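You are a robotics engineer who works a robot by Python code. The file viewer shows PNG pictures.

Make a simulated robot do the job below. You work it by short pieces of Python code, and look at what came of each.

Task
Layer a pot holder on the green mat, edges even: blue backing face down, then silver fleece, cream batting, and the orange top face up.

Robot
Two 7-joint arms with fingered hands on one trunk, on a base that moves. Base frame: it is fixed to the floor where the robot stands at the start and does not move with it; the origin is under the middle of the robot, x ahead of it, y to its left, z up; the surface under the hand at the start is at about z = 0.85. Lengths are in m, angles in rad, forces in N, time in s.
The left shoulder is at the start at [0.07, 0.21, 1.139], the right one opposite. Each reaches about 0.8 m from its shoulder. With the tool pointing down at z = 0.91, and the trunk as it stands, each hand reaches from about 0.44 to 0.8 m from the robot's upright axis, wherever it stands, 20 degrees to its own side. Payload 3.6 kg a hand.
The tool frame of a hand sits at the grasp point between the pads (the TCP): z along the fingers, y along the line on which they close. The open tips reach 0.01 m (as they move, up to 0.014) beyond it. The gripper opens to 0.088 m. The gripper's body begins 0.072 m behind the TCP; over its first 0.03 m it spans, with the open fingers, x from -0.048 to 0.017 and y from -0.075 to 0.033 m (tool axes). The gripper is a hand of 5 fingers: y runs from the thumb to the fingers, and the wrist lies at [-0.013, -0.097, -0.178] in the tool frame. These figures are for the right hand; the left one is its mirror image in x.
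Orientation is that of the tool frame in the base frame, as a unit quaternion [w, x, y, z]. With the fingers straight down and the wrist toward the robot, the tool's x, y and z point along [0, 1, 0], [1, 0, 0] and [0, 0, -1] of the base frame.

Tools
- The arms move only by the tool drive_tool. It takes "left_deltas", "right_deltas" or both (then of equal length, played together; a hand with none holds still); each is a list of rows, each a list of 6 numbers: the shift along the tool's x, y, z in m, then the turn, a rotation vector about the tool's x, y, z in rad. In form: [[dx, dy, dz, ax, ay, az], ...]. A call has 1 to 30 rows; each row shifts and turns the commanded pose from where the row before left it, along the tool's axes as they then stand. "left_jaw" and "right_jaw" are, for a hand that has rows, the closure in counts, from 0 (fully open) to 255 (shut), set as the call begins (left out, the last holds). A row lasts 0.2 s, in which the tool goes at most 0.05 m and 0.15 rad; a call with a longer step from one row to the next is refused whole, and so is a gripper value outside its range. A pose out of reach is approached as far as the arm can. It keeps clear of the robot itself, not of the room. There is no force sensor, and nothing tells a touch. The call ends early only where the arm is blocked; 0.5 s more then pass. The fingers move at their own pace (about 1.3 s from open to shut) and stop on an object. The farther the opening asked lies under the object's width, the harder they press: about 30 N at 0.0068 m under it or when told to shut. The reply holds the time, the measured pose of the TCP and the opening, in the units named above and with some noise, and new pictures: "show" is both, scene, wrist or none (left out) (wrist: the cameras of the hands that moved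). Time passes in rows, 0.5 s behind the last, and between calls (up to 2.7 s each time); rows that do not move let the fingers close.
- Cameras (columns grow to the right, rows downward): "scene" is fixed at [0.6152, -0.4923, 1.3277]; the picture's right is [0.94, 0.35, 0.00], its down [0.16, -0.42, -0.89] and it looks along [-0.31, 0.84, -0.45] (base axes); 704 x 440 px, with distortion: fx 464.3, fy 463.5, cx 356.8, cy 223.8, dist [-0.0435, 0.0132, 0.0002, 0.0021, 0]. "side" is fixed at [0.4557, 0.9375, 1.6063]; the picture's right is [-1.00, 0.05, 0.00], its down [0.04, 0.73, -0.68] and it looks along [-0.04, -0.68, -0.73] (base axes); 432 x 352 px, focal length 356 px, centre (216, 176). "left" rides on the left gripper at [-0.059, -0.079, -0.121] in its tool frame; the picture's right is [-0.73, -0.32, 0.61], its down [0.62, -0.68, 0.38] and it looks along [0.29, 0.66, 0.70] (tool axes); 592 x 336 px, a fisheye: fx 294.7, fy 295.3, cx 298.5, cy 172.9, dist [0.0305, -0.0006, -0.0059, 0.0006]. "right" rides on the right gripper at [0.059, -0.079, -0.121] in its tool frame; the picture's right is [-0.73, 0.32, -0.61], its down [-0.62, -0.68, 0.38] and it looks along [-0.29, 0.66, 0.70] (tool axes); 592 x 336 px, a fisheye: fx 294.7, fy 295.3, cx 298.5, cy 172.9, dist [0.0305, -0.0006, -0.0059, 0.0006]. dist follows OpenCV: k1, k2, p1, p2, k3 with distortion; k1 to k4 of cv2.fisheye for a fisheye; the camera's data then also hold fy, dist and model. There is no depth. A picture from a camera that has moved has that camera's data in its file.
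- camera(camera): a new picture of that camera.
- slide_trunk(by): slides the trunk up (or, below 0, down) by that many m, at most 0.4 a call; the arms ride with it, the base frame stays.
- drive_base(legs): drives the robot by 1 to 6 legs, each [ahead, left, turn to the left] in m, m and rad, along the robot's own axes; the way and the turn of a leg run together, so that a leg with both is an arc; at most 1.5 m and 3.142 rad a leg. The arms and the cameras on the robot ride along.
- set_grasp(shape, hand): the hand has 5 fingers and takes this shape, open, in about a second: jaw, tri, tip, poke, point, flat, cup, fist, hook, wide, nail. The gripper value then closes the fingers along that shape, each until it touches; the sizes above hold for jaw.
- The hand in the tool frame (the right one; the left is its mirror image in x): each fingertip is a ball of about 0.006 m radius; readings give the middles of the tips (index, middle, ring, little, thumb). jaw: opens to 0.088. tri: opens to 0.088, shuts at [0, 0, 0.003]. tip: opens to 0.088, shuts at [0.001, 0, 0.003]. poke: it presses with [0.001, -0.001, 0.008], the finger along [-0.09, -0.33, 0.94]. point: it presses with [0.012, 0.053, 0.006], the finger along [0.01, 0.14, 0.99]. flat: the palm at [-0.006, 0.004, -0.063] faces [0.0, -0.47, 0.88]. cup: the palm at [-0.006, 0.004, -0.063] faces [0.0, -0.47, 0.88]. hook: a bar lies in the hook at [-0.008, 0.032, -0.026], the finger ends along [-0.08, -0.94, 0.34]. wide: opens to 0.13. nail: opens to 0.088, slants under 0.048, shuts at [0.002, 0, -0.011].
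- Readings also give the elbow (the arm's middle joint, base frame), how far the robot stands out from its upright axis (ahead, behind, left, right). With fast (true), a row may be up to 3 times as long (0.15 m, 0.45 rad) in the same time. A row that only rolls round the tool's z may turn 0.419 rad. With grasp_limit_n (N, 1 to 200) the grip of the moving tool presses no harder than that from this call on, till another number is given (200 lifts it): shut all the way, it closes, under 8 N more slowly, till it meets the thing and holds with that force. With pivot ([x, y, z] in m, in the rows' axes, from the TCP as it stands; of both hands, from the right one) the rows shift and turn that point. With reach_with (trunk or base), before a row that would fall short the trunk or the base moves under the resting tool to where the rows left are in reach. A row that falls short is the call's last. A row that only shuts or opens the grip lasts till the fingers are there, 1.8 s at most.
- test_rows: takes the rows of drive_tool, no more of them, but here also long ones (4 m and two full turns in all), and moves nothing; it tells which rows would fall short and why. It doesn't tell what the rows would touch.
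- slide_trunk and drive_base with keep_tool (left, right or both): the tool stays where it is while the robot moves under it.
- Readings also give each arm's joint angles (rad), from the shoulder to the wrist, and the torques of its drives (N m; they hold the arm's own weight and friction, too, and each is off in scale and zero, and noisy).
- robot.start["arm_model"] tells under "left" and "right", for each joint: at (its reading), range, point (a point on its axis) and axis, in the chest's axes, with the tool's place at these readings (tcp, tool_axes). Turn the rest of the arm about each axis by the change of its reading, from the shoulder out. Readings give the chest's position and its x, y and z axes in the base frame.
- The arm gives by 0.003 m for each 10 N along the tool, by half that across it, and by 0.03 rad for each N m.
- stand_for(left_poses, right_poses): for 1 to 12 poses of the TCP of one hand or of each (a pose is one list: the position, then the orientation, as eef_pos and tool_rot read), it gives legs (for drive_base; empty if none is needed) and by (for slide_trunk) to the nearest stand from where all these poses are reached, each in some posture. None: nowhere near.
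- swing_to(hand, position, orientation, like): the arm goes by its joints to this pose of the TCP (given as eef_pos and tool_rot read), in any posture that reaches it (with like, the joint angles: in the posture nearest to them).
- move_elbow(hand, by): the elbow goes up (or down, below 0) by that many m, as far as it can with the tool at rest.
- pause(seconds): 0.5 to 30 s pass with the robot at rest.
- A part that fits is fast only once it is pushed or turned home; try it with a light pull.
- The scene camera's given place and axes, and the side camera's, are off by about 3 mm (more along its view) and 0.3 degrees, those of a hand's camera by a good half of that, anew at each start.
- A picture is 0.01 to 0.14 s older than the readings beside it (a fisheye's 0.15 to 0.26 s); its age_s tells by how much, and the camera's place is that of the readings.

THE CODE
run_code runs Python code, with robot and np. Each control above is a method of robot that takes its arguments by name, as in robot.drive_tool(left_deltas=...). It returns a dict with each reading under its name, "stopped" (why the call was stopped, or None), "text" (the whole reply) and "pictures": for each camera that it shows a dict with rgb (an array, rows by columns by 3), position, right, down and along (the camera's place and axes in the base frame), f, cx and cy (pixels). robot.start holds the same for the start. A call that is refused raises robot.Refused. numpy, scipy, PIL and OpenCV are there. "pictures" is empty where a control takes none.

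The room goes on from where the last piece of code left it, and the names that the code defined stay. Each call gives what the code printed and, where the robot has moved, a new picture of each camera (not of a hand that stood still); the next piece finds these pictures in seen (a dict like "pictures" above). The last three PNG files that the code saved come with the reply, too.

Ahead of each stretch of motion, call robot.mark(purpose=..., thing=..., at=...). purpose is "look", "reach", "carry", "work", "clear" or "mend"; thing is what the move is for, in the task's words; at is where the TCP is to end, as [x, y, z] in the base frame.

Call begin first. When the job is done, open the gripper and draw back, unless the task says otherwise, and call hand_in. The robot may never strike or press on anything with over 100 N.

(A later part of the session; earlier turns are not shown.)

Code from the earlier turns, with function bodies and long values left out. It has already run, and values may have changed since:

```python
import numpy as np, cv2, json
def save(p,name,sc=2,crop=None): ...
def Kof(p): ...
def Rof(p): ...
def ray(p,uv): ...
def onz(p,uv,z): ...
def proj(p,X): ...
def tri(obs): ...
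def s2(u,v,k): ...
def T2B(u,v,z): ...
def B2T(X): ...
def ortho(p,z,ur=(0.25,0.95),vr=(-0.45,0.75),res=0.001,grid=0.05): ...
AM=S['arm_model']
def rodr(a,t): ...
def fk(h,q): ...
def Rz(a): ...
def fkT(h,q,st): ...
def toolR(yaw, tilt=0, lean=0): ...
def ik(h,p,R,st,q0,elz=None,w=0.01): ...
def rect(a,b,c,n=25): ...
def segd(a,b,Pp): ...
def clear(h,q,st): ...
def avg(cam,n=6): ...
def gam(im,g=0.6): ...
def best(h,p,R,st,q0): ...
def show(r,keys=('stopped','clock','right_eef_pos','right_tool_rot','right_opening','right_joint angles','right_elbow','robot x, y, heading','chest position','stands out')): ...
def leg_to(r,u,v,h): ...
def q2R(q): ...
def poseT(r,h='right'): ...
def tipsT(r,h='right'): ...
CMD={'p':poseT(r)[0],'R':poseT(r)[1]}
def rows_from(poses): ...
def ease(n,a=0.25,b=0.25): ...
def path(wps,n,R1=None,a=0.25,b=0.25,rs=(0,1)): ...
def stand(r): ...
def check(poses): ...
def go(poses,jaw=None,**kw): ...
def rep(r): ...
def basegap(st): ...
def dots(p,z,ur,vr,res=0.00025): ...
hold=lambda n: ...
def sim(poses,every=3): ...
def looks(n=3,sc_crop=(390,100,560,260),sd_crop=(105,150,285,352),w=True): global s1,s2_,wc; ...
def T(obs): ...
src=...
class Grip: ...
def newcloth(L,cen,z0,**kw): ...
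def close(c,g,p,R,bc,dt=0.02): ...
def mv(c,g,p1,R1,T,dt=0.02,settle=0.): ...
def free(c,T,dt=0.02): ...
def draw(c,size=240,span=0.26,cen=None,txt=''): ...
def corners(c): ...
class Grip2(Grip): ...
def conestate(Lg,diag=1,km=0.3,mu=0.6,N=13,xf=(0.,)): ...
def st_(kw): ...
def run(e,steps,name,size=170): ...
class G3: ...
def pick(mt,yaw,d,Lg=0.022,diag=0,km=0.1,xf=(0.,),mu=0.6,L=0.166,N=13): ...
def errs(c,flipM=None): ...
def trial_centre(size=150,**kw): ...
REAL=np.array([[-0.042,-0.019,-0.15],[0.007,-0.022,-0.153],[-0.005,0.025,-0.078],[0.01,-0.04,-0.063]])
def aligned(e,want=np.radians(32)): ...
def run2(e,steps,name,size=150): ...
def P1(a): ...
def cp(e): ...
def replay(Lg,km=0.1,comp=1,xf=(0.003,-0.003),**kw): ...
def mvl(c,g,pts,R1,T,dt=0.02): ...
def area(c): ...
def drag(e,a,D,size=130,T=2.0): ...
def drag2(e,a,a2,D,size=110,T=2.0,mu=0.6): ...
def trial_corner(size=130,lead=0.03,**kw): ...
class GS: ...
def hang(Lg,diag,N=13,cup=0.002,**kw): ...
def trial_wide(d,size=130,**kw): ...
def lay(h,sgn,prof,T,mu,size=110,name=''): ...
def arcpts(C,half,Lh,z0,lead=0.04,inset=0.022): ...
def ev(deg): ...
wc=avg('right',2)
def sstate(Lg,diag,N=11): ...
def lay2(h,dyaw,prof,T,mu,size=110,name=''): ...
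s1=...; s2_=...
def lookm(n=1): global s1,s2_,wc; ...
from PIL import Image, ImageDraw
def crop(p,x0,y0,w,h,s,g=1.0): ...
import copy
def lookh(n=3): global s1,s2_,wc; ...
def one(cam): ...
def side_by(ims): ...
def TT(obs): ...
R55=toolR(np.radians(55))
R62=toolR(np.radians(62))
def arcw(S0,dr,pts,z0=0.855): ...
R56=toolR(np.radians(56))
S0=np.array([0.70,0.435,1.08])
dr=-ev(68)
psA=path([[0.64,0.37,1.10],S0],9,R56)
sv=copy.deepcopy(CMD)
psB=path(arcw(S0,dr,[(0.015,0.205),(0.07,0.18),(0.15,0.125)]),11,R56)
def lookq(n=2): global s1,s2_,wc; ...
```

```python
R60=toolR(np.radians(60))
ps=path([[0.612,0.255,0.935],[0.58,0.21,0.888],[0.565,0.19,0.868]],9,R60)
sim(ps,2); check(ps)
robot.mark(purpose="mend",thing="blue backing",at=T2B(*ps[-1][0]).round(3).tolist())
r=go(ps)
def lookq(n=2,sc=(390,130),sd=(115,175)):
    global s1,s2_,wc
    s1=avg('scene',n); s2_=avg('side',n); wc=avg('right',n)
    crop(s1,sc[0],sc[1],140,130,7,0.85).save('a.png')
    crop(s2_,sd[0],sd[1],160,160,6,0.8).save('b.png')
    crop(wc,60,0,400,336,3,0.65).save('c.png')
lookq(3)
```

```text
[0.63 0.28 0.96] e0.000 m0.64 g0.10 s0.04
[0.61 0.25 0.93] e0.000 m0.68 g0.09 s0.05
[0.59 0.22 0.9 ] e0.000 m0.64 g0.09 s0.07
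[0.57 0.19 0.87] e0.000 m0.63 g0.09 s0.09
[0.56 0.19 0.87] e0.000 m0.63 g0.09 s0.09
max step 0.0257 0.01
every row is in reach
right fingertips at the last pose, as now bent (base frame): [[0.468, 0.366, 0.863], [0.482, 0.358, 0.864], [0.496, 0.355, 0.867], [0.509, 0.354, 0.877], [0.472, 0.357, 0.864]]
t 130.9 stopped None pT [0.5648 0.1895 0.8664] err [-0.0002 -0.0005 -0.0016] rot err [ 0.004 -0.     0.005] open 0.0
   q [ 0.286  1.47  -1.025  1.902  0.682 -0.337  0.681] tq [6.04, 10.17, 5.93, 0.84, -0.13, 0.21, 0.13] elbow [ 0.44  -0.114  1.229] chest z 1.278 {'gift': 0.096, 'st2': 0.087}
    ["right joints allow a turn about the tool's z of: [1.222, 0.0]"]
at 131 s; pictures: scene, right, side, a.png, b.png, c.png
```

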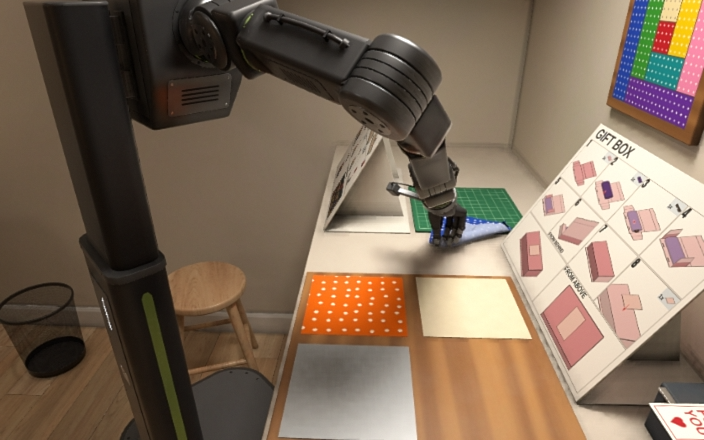

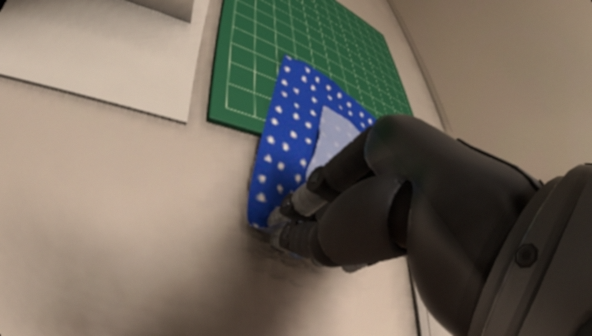

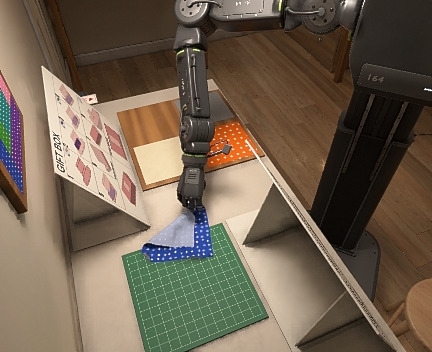

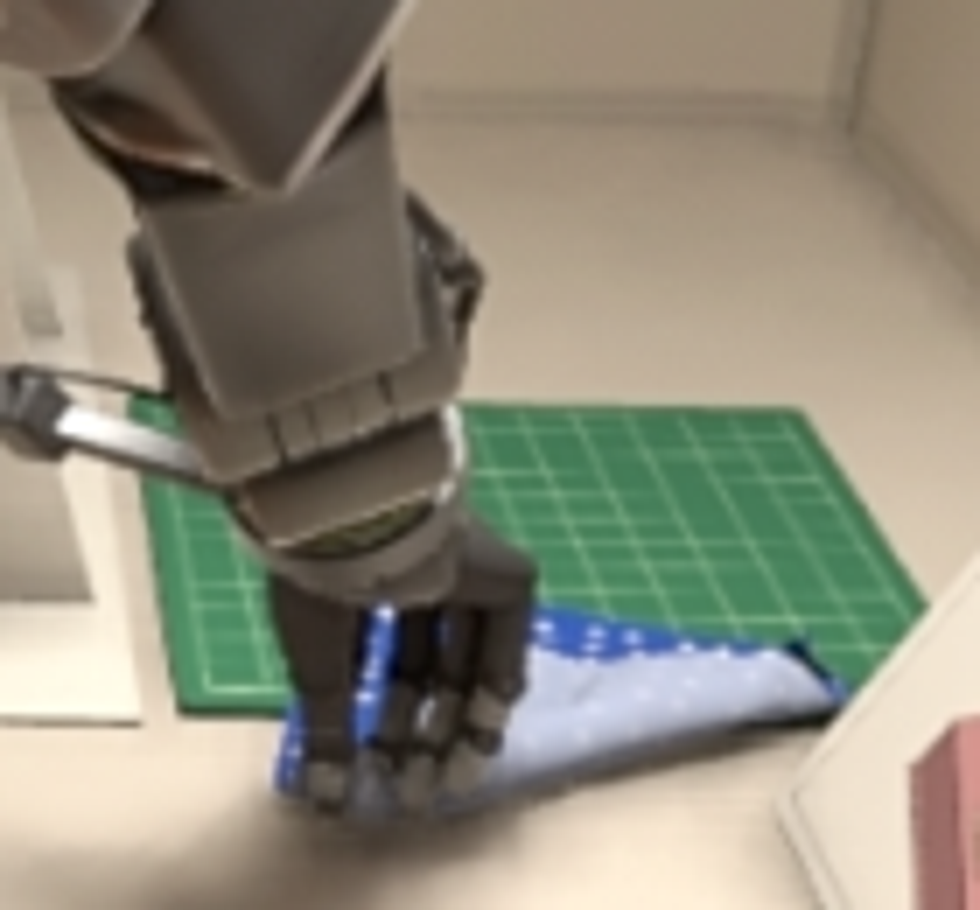

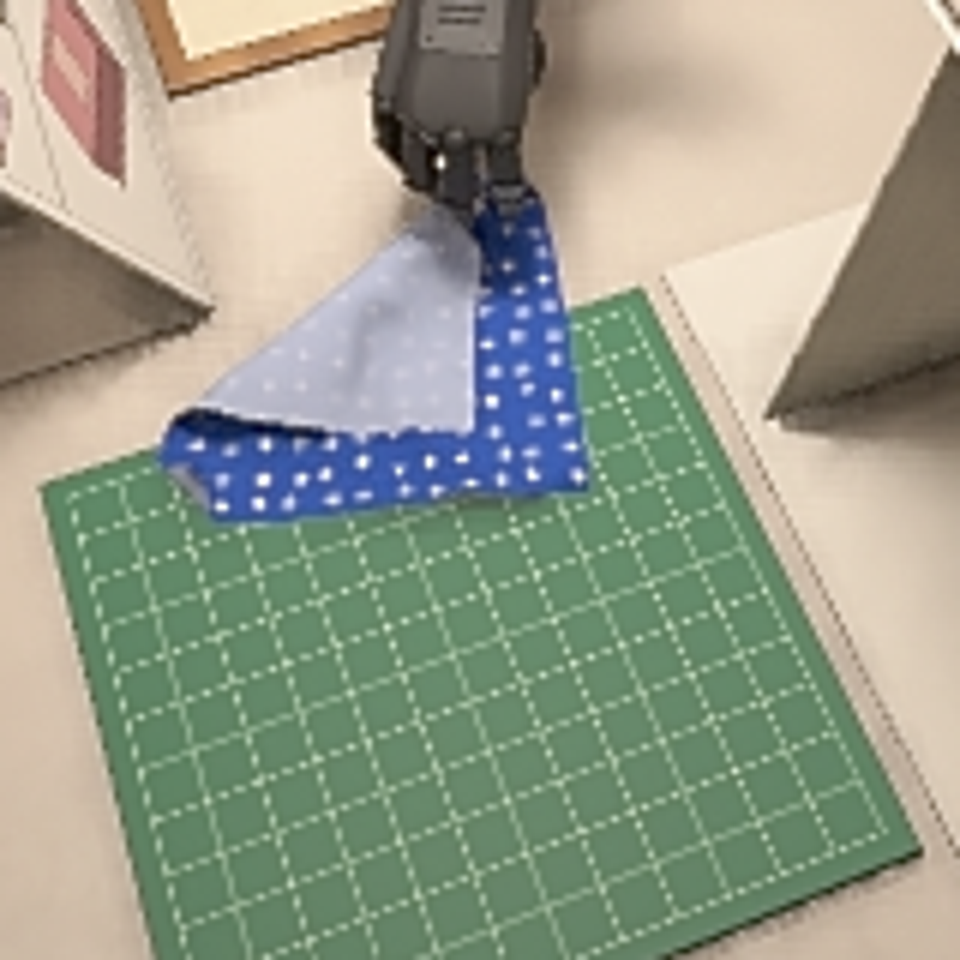

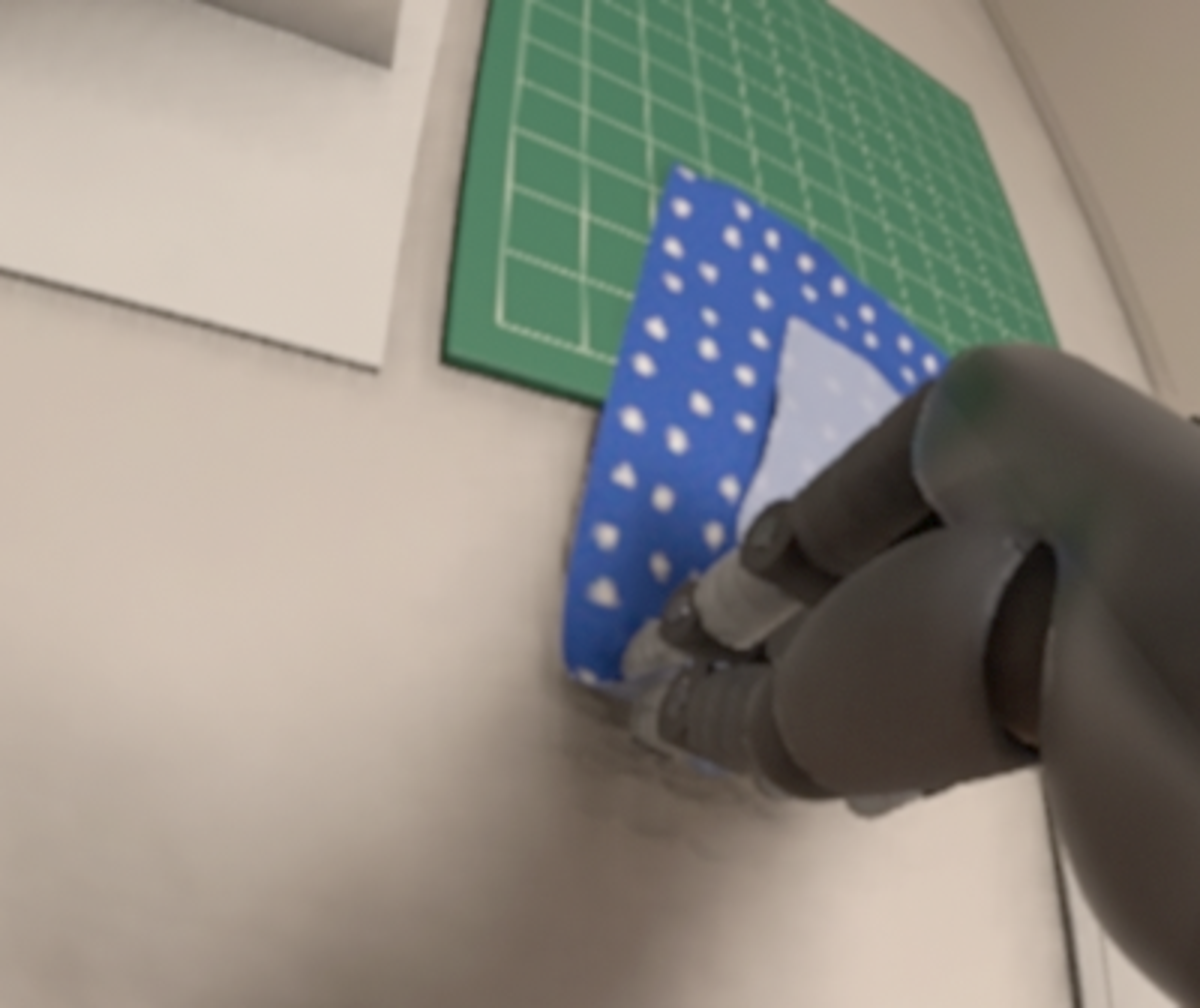

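```python
def osave(p,z,ur,vr,name,res=0.0004,grid=0.02):
    o=ortho(p,z,ur,vr,res,grid)
    (Image.fromarray(o) if isinstance(o,np.ndarray) else o).save(name)
osave(s2_,0.856,(0.48,0.80),(0.12,0.44),'a.png')
osave(wc,0.856,(0.48,0.80),(0.12,0.44),'b.png')
osave(s1,0.856,(0.48,0.80),(0.12,0.44),'c.png')
print('B',T([(s2_,(115+473/6,175+432/6)),(wc,(60+790/3,317/3))]))
print('D',T([(s2_,(115+588/6,175+490/6)),(wc,(60+675/3,164/3))]))
print([ (j['range']) for j in AM['right']['joints']] if 'joints' in AM['right'] else AM['right'].keys())
```

```text
B (array([0.613, 0.295, 0.857]), [0.0019, 0.0019])
D (array([0.579, 0.336, 0.856]), [0.0017, 0.0017])
dict_keys(['at', 'range', 'point', 'axis', 'slides', 'tcp', 'tool_axes'])
at 131 s; pictures: a.png, b.png, c.png
```

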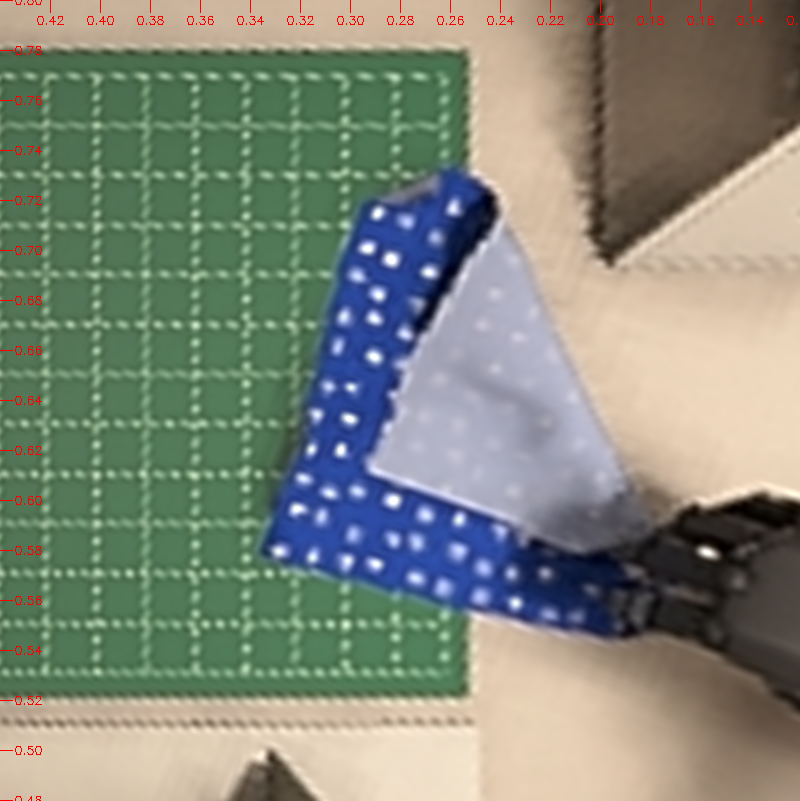

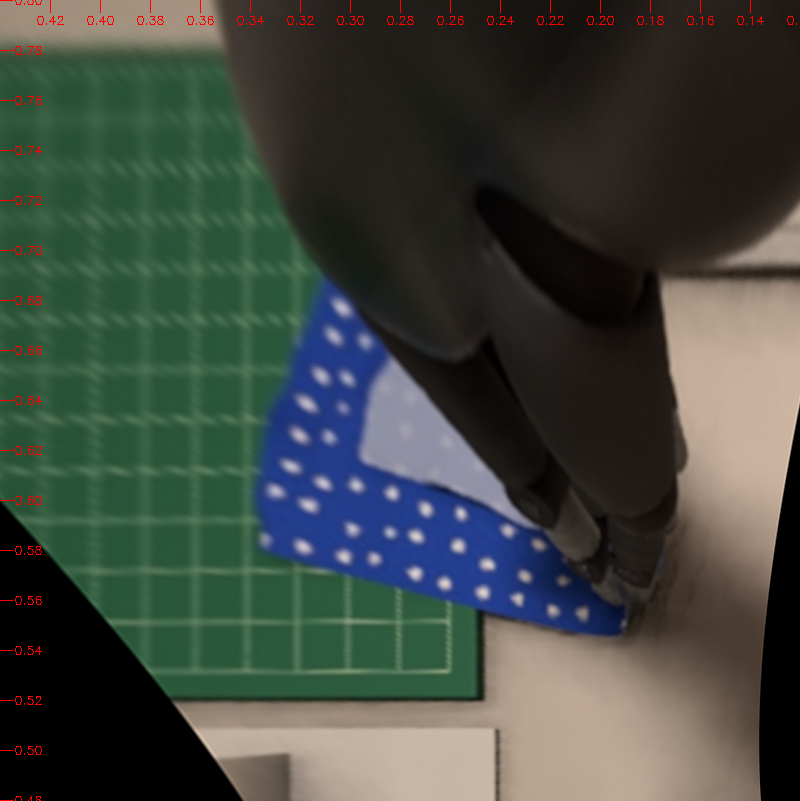

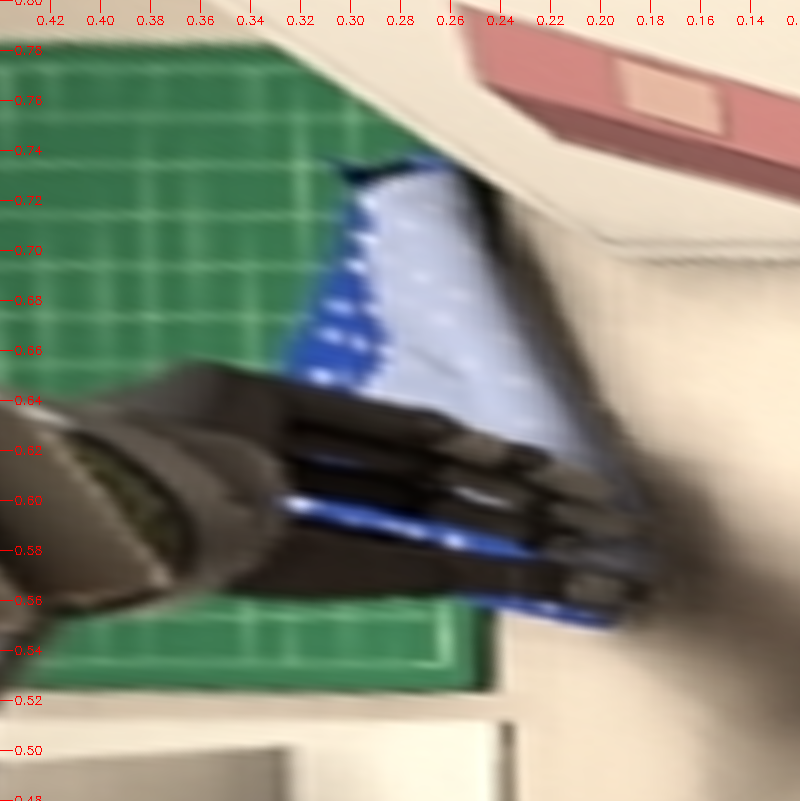

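```python
print(np.array(AM['right']['range']))
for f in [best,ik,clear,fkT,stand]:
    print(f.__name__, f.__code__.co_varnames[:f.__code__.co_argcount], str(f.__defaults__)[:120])
for yaw in (75,90,105,120):
    Rg=toolR(np.radians(yaw))
    ps=path([[0.575,0.205,0.91],[0.615,0.26,0.905],[0.626,0.272,0.868]],14,Rg)
    print('yaw',yaw); sim(ps,4)
    t=robot.test_rows(right_deltas=rows_from(ps)) if False else None
    check(ps)
```

```text
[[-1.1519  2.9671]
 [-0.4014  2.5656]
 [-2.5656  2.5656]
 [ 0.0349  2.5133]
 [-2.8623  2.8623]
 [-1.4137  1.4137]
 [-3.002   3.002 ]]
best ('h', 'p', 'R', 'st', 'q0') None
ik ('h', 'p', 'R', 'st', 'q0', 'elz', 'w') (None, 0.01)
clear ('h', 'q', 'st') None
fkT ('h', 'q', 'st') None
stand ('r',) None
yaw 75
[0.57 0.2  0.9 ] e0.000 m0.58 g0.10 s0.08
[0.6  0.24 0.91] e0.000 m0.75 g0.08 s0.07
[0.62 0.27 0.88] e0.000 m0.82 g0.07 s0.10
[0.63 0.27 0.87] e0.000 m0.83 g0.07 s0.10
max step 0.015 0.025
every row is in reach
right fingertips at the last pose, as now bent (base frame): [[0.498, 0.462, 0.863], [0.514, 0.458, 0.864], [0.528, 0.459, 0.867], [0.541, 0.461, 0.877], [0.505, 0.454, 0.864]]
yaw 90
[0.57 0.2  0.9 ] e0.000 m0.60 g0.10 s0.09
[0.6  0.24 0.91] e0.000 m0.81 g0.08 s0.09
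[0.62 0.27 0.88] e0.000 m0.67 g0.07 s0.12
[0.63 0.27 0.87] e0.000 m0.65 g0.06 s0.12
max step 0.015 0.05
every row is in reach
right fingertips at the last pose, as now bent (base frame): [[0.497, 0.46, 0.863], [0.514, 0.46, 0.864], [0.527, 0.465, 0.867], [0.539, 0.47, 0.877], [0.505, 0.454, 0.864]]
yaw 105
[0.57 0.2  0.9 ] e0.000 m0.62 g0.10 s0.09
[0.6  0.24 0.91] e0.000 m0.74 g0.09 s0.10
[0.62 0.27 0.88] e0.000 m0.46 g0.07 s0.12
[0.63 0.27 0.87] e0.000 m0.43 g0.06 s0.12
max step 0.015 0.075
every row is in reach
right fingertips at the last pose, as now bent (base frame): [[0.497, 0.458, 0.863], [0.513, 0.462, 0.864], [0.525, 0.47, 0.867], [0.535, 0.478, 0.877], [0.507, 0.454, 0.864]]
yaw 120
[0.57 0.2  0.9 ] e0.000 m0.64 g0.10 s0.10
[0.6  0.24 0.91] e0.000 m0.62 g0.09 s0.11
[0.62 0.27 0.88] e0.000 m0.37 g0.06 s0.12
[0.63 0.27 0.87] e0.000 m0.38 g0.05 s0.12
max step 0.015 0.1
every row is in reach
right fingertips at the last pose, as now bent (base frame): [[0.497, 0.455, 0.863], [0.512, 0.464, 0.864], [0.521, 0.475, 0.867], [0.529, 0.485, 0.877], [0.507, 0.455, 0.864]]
at 131 s; pictures: scene, side
```

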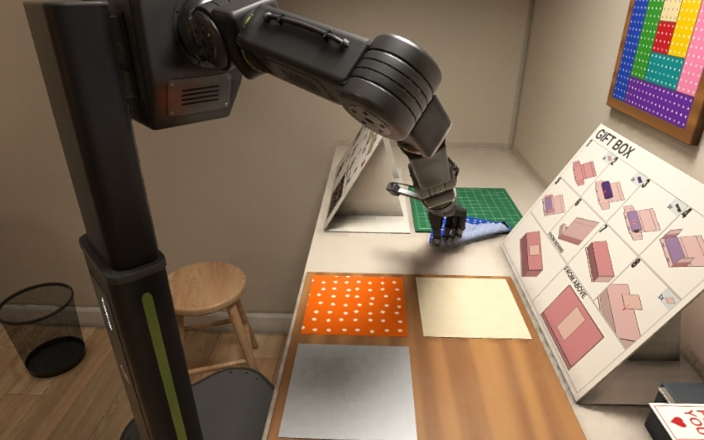

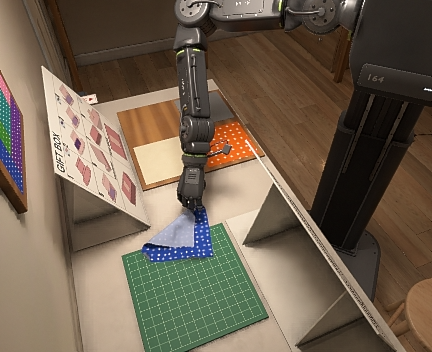

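```python
R114=toolR(np.radians(114),0.02)
robot.mark(purpose="mend",thing="blue backing",at=T2B(0.6228,0.272,0.866).round(3).tolist())
ps=hold(3)+path([[0.567,0.192,0.90],[0.595,0.232,0.915],[0.621,0.269,0.895],[0.6228,0.272,0.874]],13,R114,rs=(0.15,0.9))
check(ps)
r=go(ps,jaw=185)
lookq(3)
```

```text
max step 0.0161 0.129
every row is in reach
right fingertips at the last pose, as now bent (base frame): [[0.494, 0.455, 0.869], [0.509, 0.463, 0.87], [0.52, 0.472, 0.873], [0.529, 0.481, 0.883], [0.504, 0.454, 0.87]]
t 135.2 stopped None pT [0.6217 0.272  0.8734] err [-0.0011  0.     -0.0006] rot err [ 0.004 -0.002  0.002] open 0.0216
   q [ 0.667  1.018 -0.918  1.201  1.909 -1.061 -1.41 ] tq [11.48, 6.95, 5.88, 0.72, 0.33, 0.1, 0.07] elbow [ 0.471 -0.006  1.146] chest z 1.278 {'gift': 0.064, 'st2': 0.112}
    ["right joints allow a turn about the tool's z of: [0.698, -0.524]"]
at 135 s; pictures: scene, right, side, a.png, b.png, c.png
```

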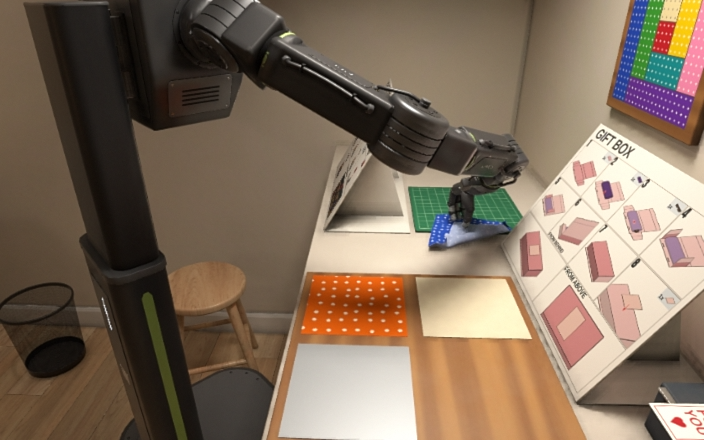

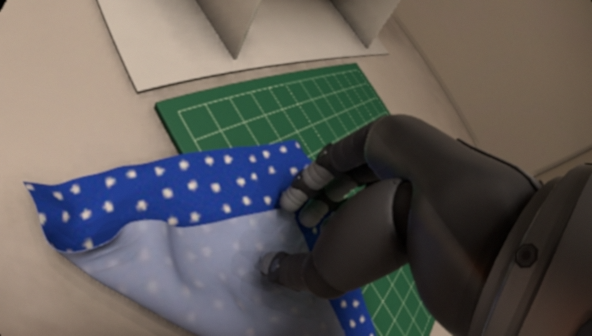

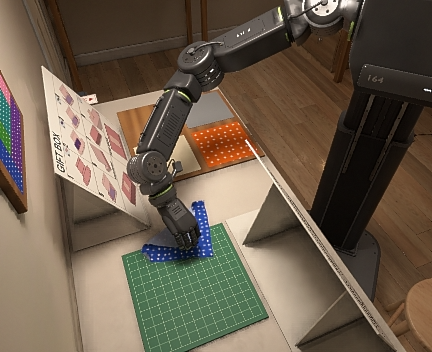

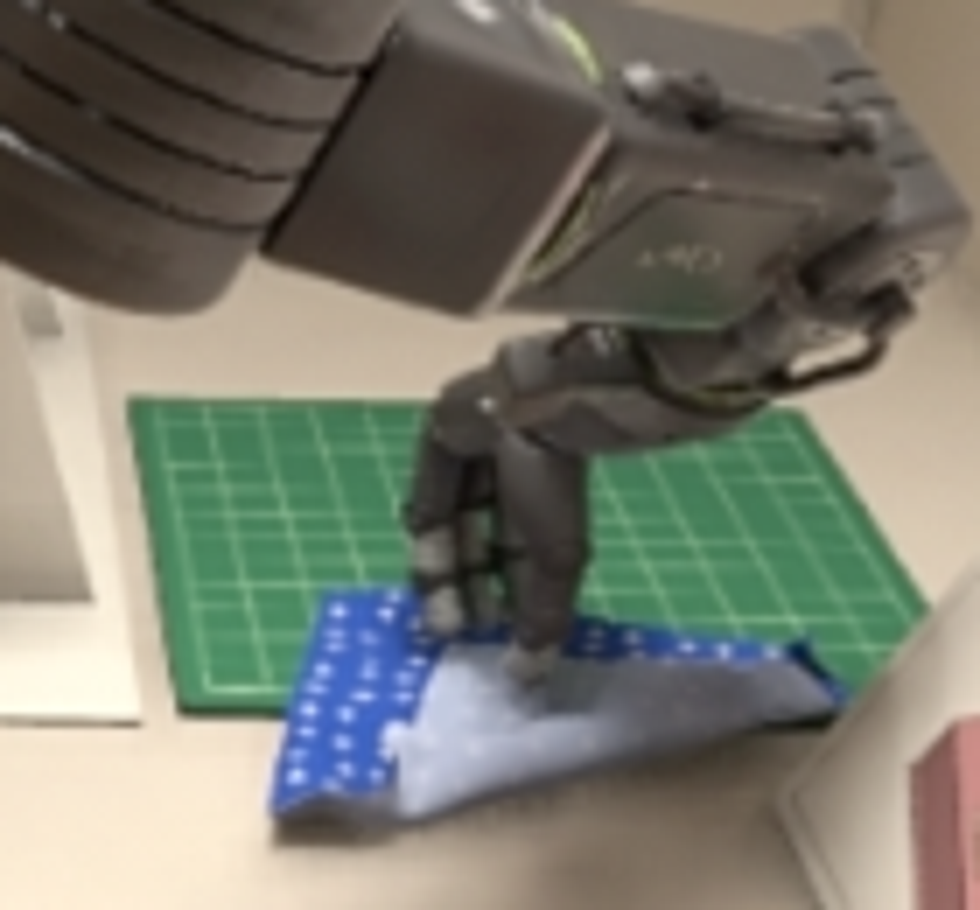

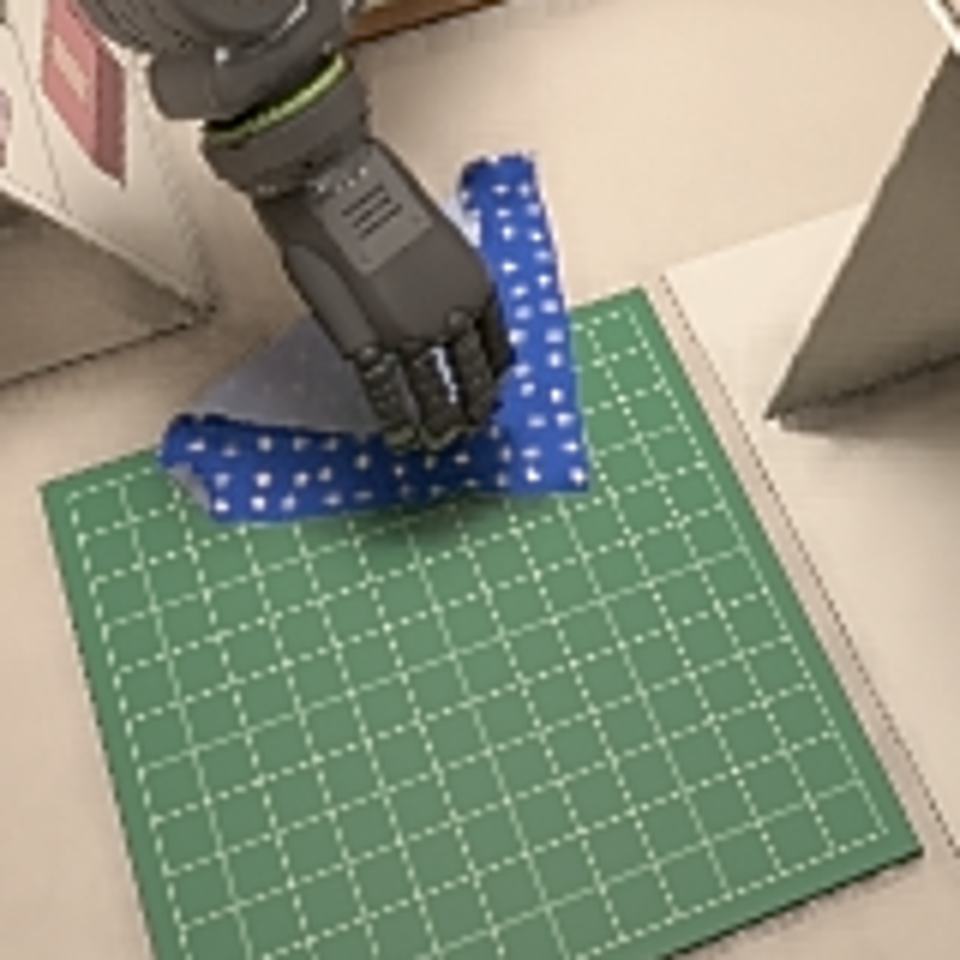

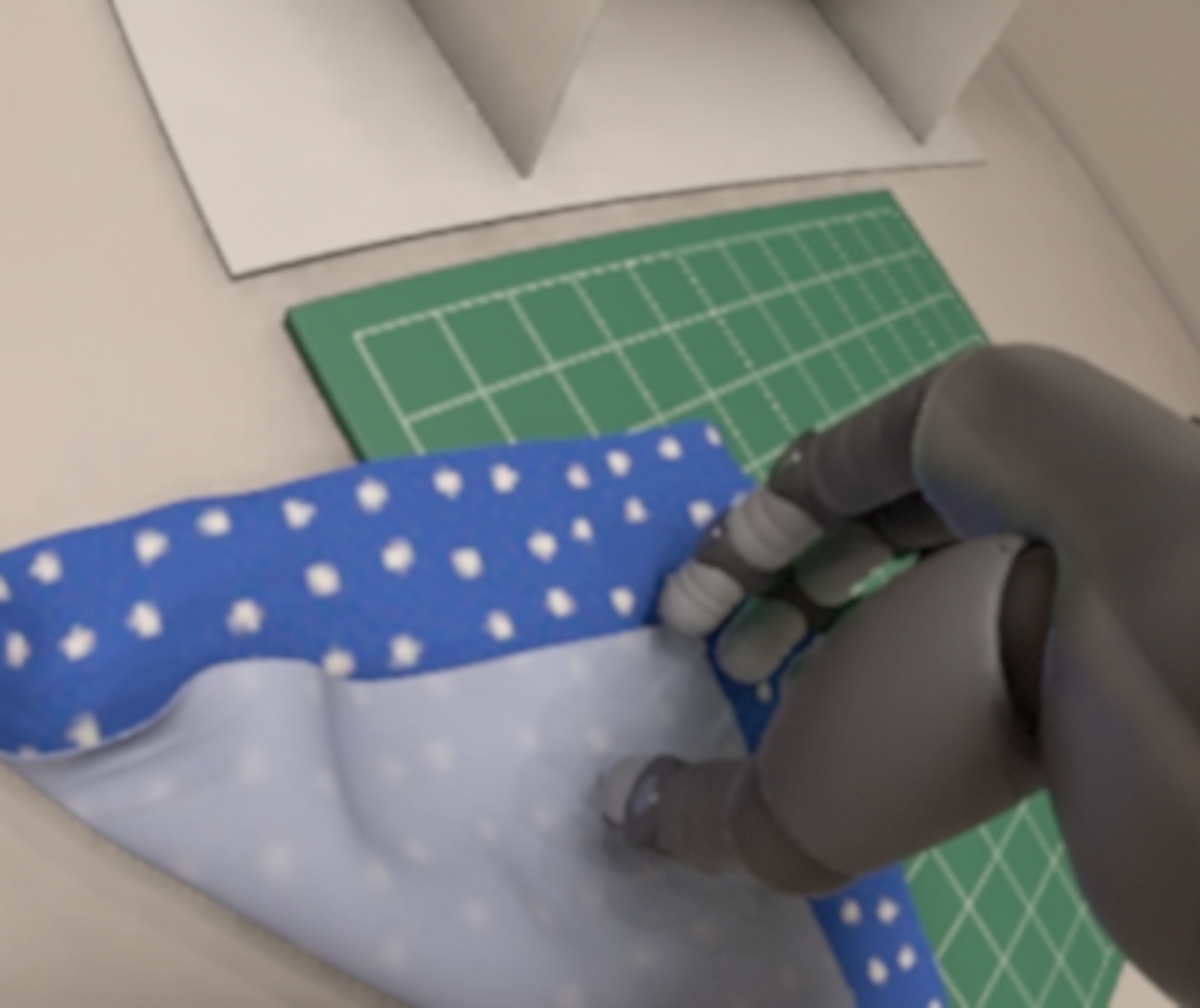

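```python
def overlay(p,pts,x0,y0,w,h,s,g=0.65,name='a.png',cols=None):
    im=crop(p,x0,y0,w,h,s,g); d=ImageDraw.Draw(im)
    for i,X in enumerate(pts):
        uv=np.ravel(proj(p,T2B(*X))); x=(uv[0]+0.5-x0)*s; y=(uv[1]+0.5-y0)*s
        d.ellipse([x-4,y-4,x+4,y+4],outline=(cols[i] if cols else (255,0,0)),width=2)
    im.save(name); return im
tp=np.array(tipsT(r)); print(tp)
land=[np.r_[t[:2],0.857] for t in tp]
overlay(wc,land+[np.array([0.613,0.294,0.857])],230,160,110,140,8,cols=[(255,0,0)]*5+[(255,255,0)])
for uv in [(60+600/3,636/3),(60+400/3,680/3),(60+712/3,665/3),(60+745/3,740/3)]:
    print([B2T(onz(wc,uv,z)).round(4).ravel() for z in (0.857,0.860)])
```

```text
[[0.61   0.2865 0.8699]
 [0.6215 0.2932 0.8705]
 [0.6356 0.2977 0.8729]
 [0.647  0.3053 0.8843]
 [0.6295 0.255  0.8695]]
[array([0.6086, 0.2719, 0.857 ]), array([0.6084, 0.2697, 0.86  ])]
[array([0.5963, 0.2321, 0.857 ]), array([0.5964, 0.2307, 0.86  ])]
[array([0.6265, 0.292 , 0.857 ]), array([0.626 , 0.2893, 0.86  ])]
[array([0.6431, 0.2884, 0.857 ]), array([0.6422, 0.2858, 0.86  ])]
at 135 s; pictures: a.png
```

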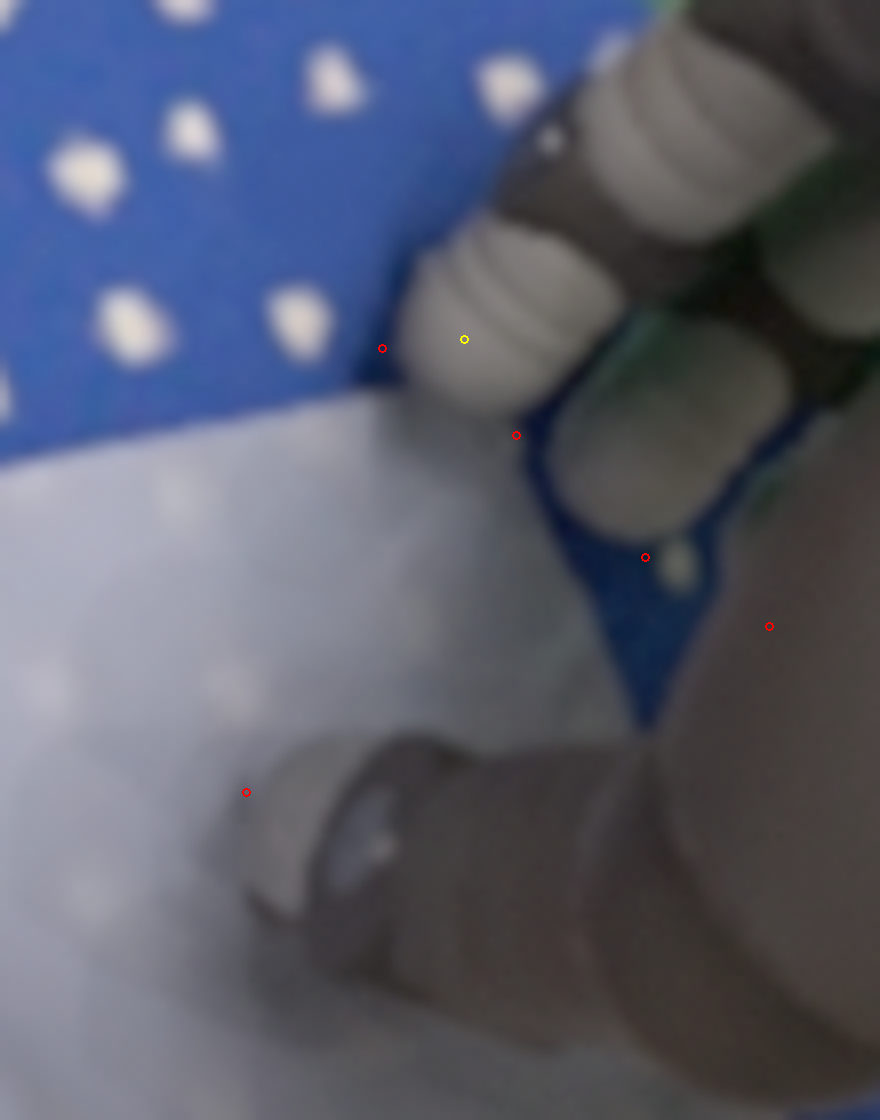

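```python
R118=toolR(np.radians(118),0.015)
ps=path([[0.628,0.2665,0.870],[0.6286,0.266,0.8652]],4,R118)
r=go(ps); print(np.array(tipsT(r))); print(r['right_fingertips'])
wc=avg('right',2)
crop(wc,200,130,160,190,6,0.65).save('a.png')
```

```text
t 136.6 stopped None pT [0.6286 0.2668 0.8664] err [0.     0.0008 0.0012] rot err [-0.003  0.001  0.003] open 0.0221
   q [ 0.689  0.974 -0.913  1.098  1.916 -1.141 -1.524] tq [11.34, 6.71, 4.59, 0.49, 0.02, 0.05, 0.06] elbow [0.472 0.003 1.141] chest z 1.2772 {'gift': 0.049, 'st2': 0.118}
    ["right joints allow a turn about the tool's z of: [0.698, -0.349]"]
[[0.6159 0.2804 0.8629]
 [0.6281 0.2865 0.8623]
 [0.6407 0.2935 0.8659]
 [0.6516 0.3018 0.8772]
 [0.6376 0.2504 0.8625]]
[[0.0049, 0.0179, 0.0038], [-0.0087, 0.0176, 0.0044], [-0.0231, 0.0179, 0.0008], [-0.0366, 0.0204, -0.0105], [-0.0002, -0.0188, 0.0036]]
at 137 s; pictures: scene, right, side, a.png
```

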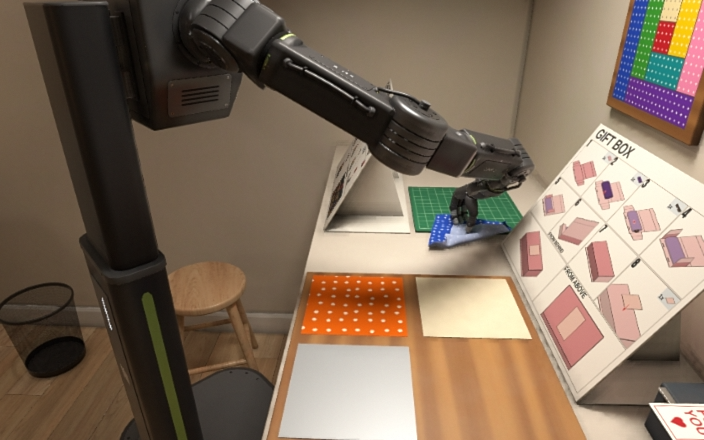

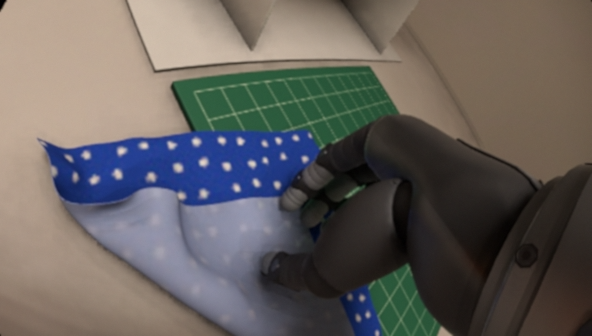

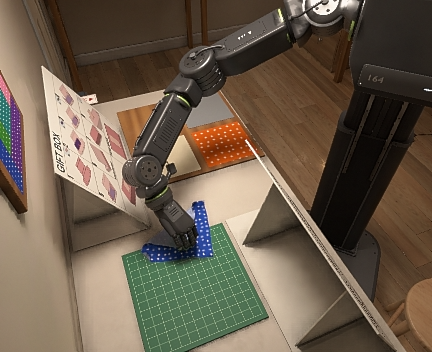

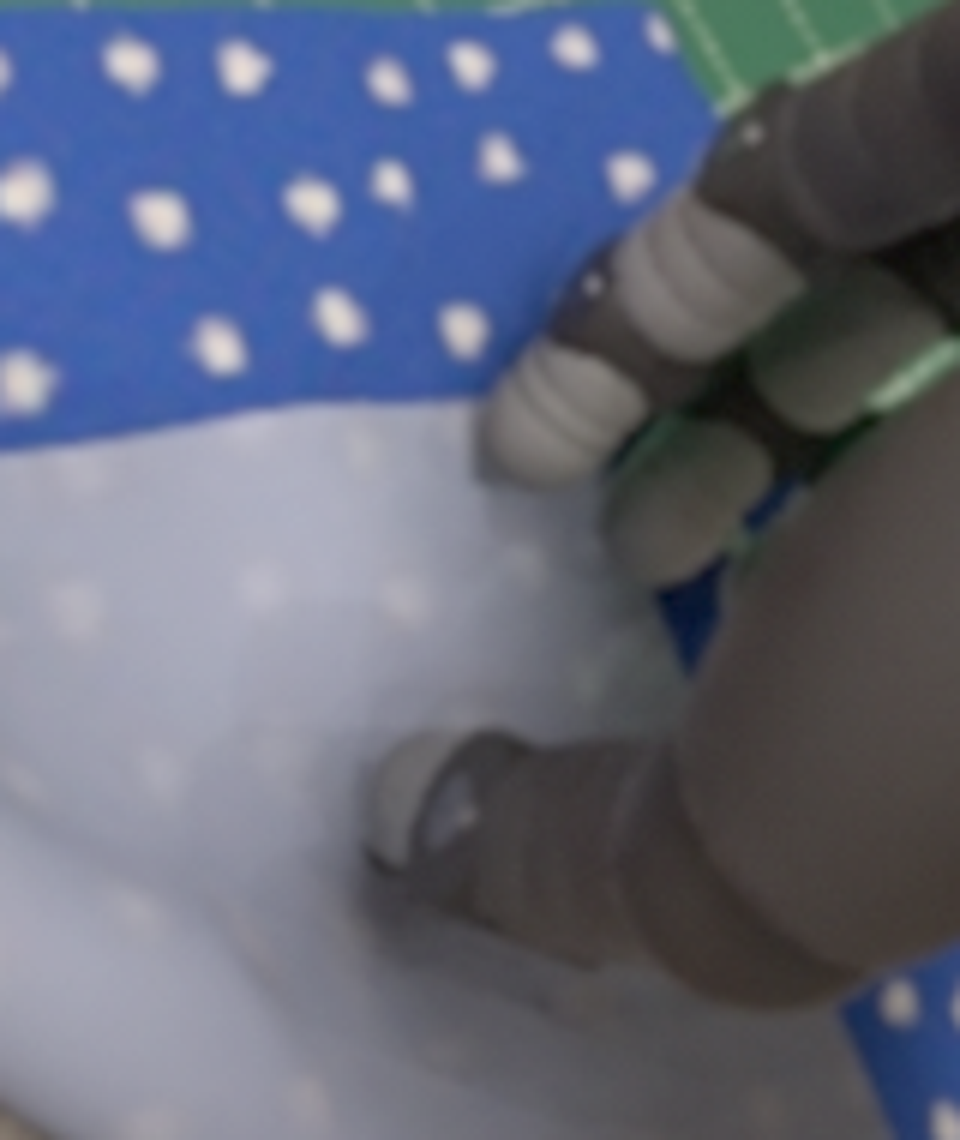

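```python
r=go(hold(1),jaw=255)
w0=avg('right',1)
ps=path([[0.6286,0.266,0.885]],3,R118)
r=go(ps)
lookq(2)
side_by([crop(w0,180,130,180,200,3,0.65),crop(wc,180,130,180,200,3,0.65)]).save('c.png')
```

```text
t 137.5 stopped None pT [0.6288 0.2647 0.867 ] err [ 0.0002 -0.0013  0.0018] rot err [-0.002 -0.001  0.005] open 0.0068
   q [ 0.691  0.974 -0.915  1.1    1.913 -1.14  -1.522] tq [10.98, 5.26, 4.16, 0.67, 0.27, 0.12, 0.07] elbow [0.474 0.007 1.139] chest z 1.2776 {'gift': 0.049, 'st2': 0.118}
    ["right joints allow a turn about the tool's z of: [0.698, -0.349]"]
t 139.6 stopped None pT [0.6269 0.2654 0.8855] err [-0.0017 -0.0006  0.0005] rot err [-0.002 -0.001  0.005] open 0.0
   q [ 0.695  1.012 -0.904  1.164  1.913 -1.15  -1.475] tq [11.99, 7.64, 6.14, 1.0, 0.43, -0.03, 0.07] elbow [ 0.475 -0.005  1.15 ] chest z 1.2776 {'gift': 0.059, 'st2': 0.12}
    ["right joints allow a turn about the tool's z of: [0.698, -0.349]"]
at 140 s; pictures: scene, right, side, a.png, b.png, c.png
```

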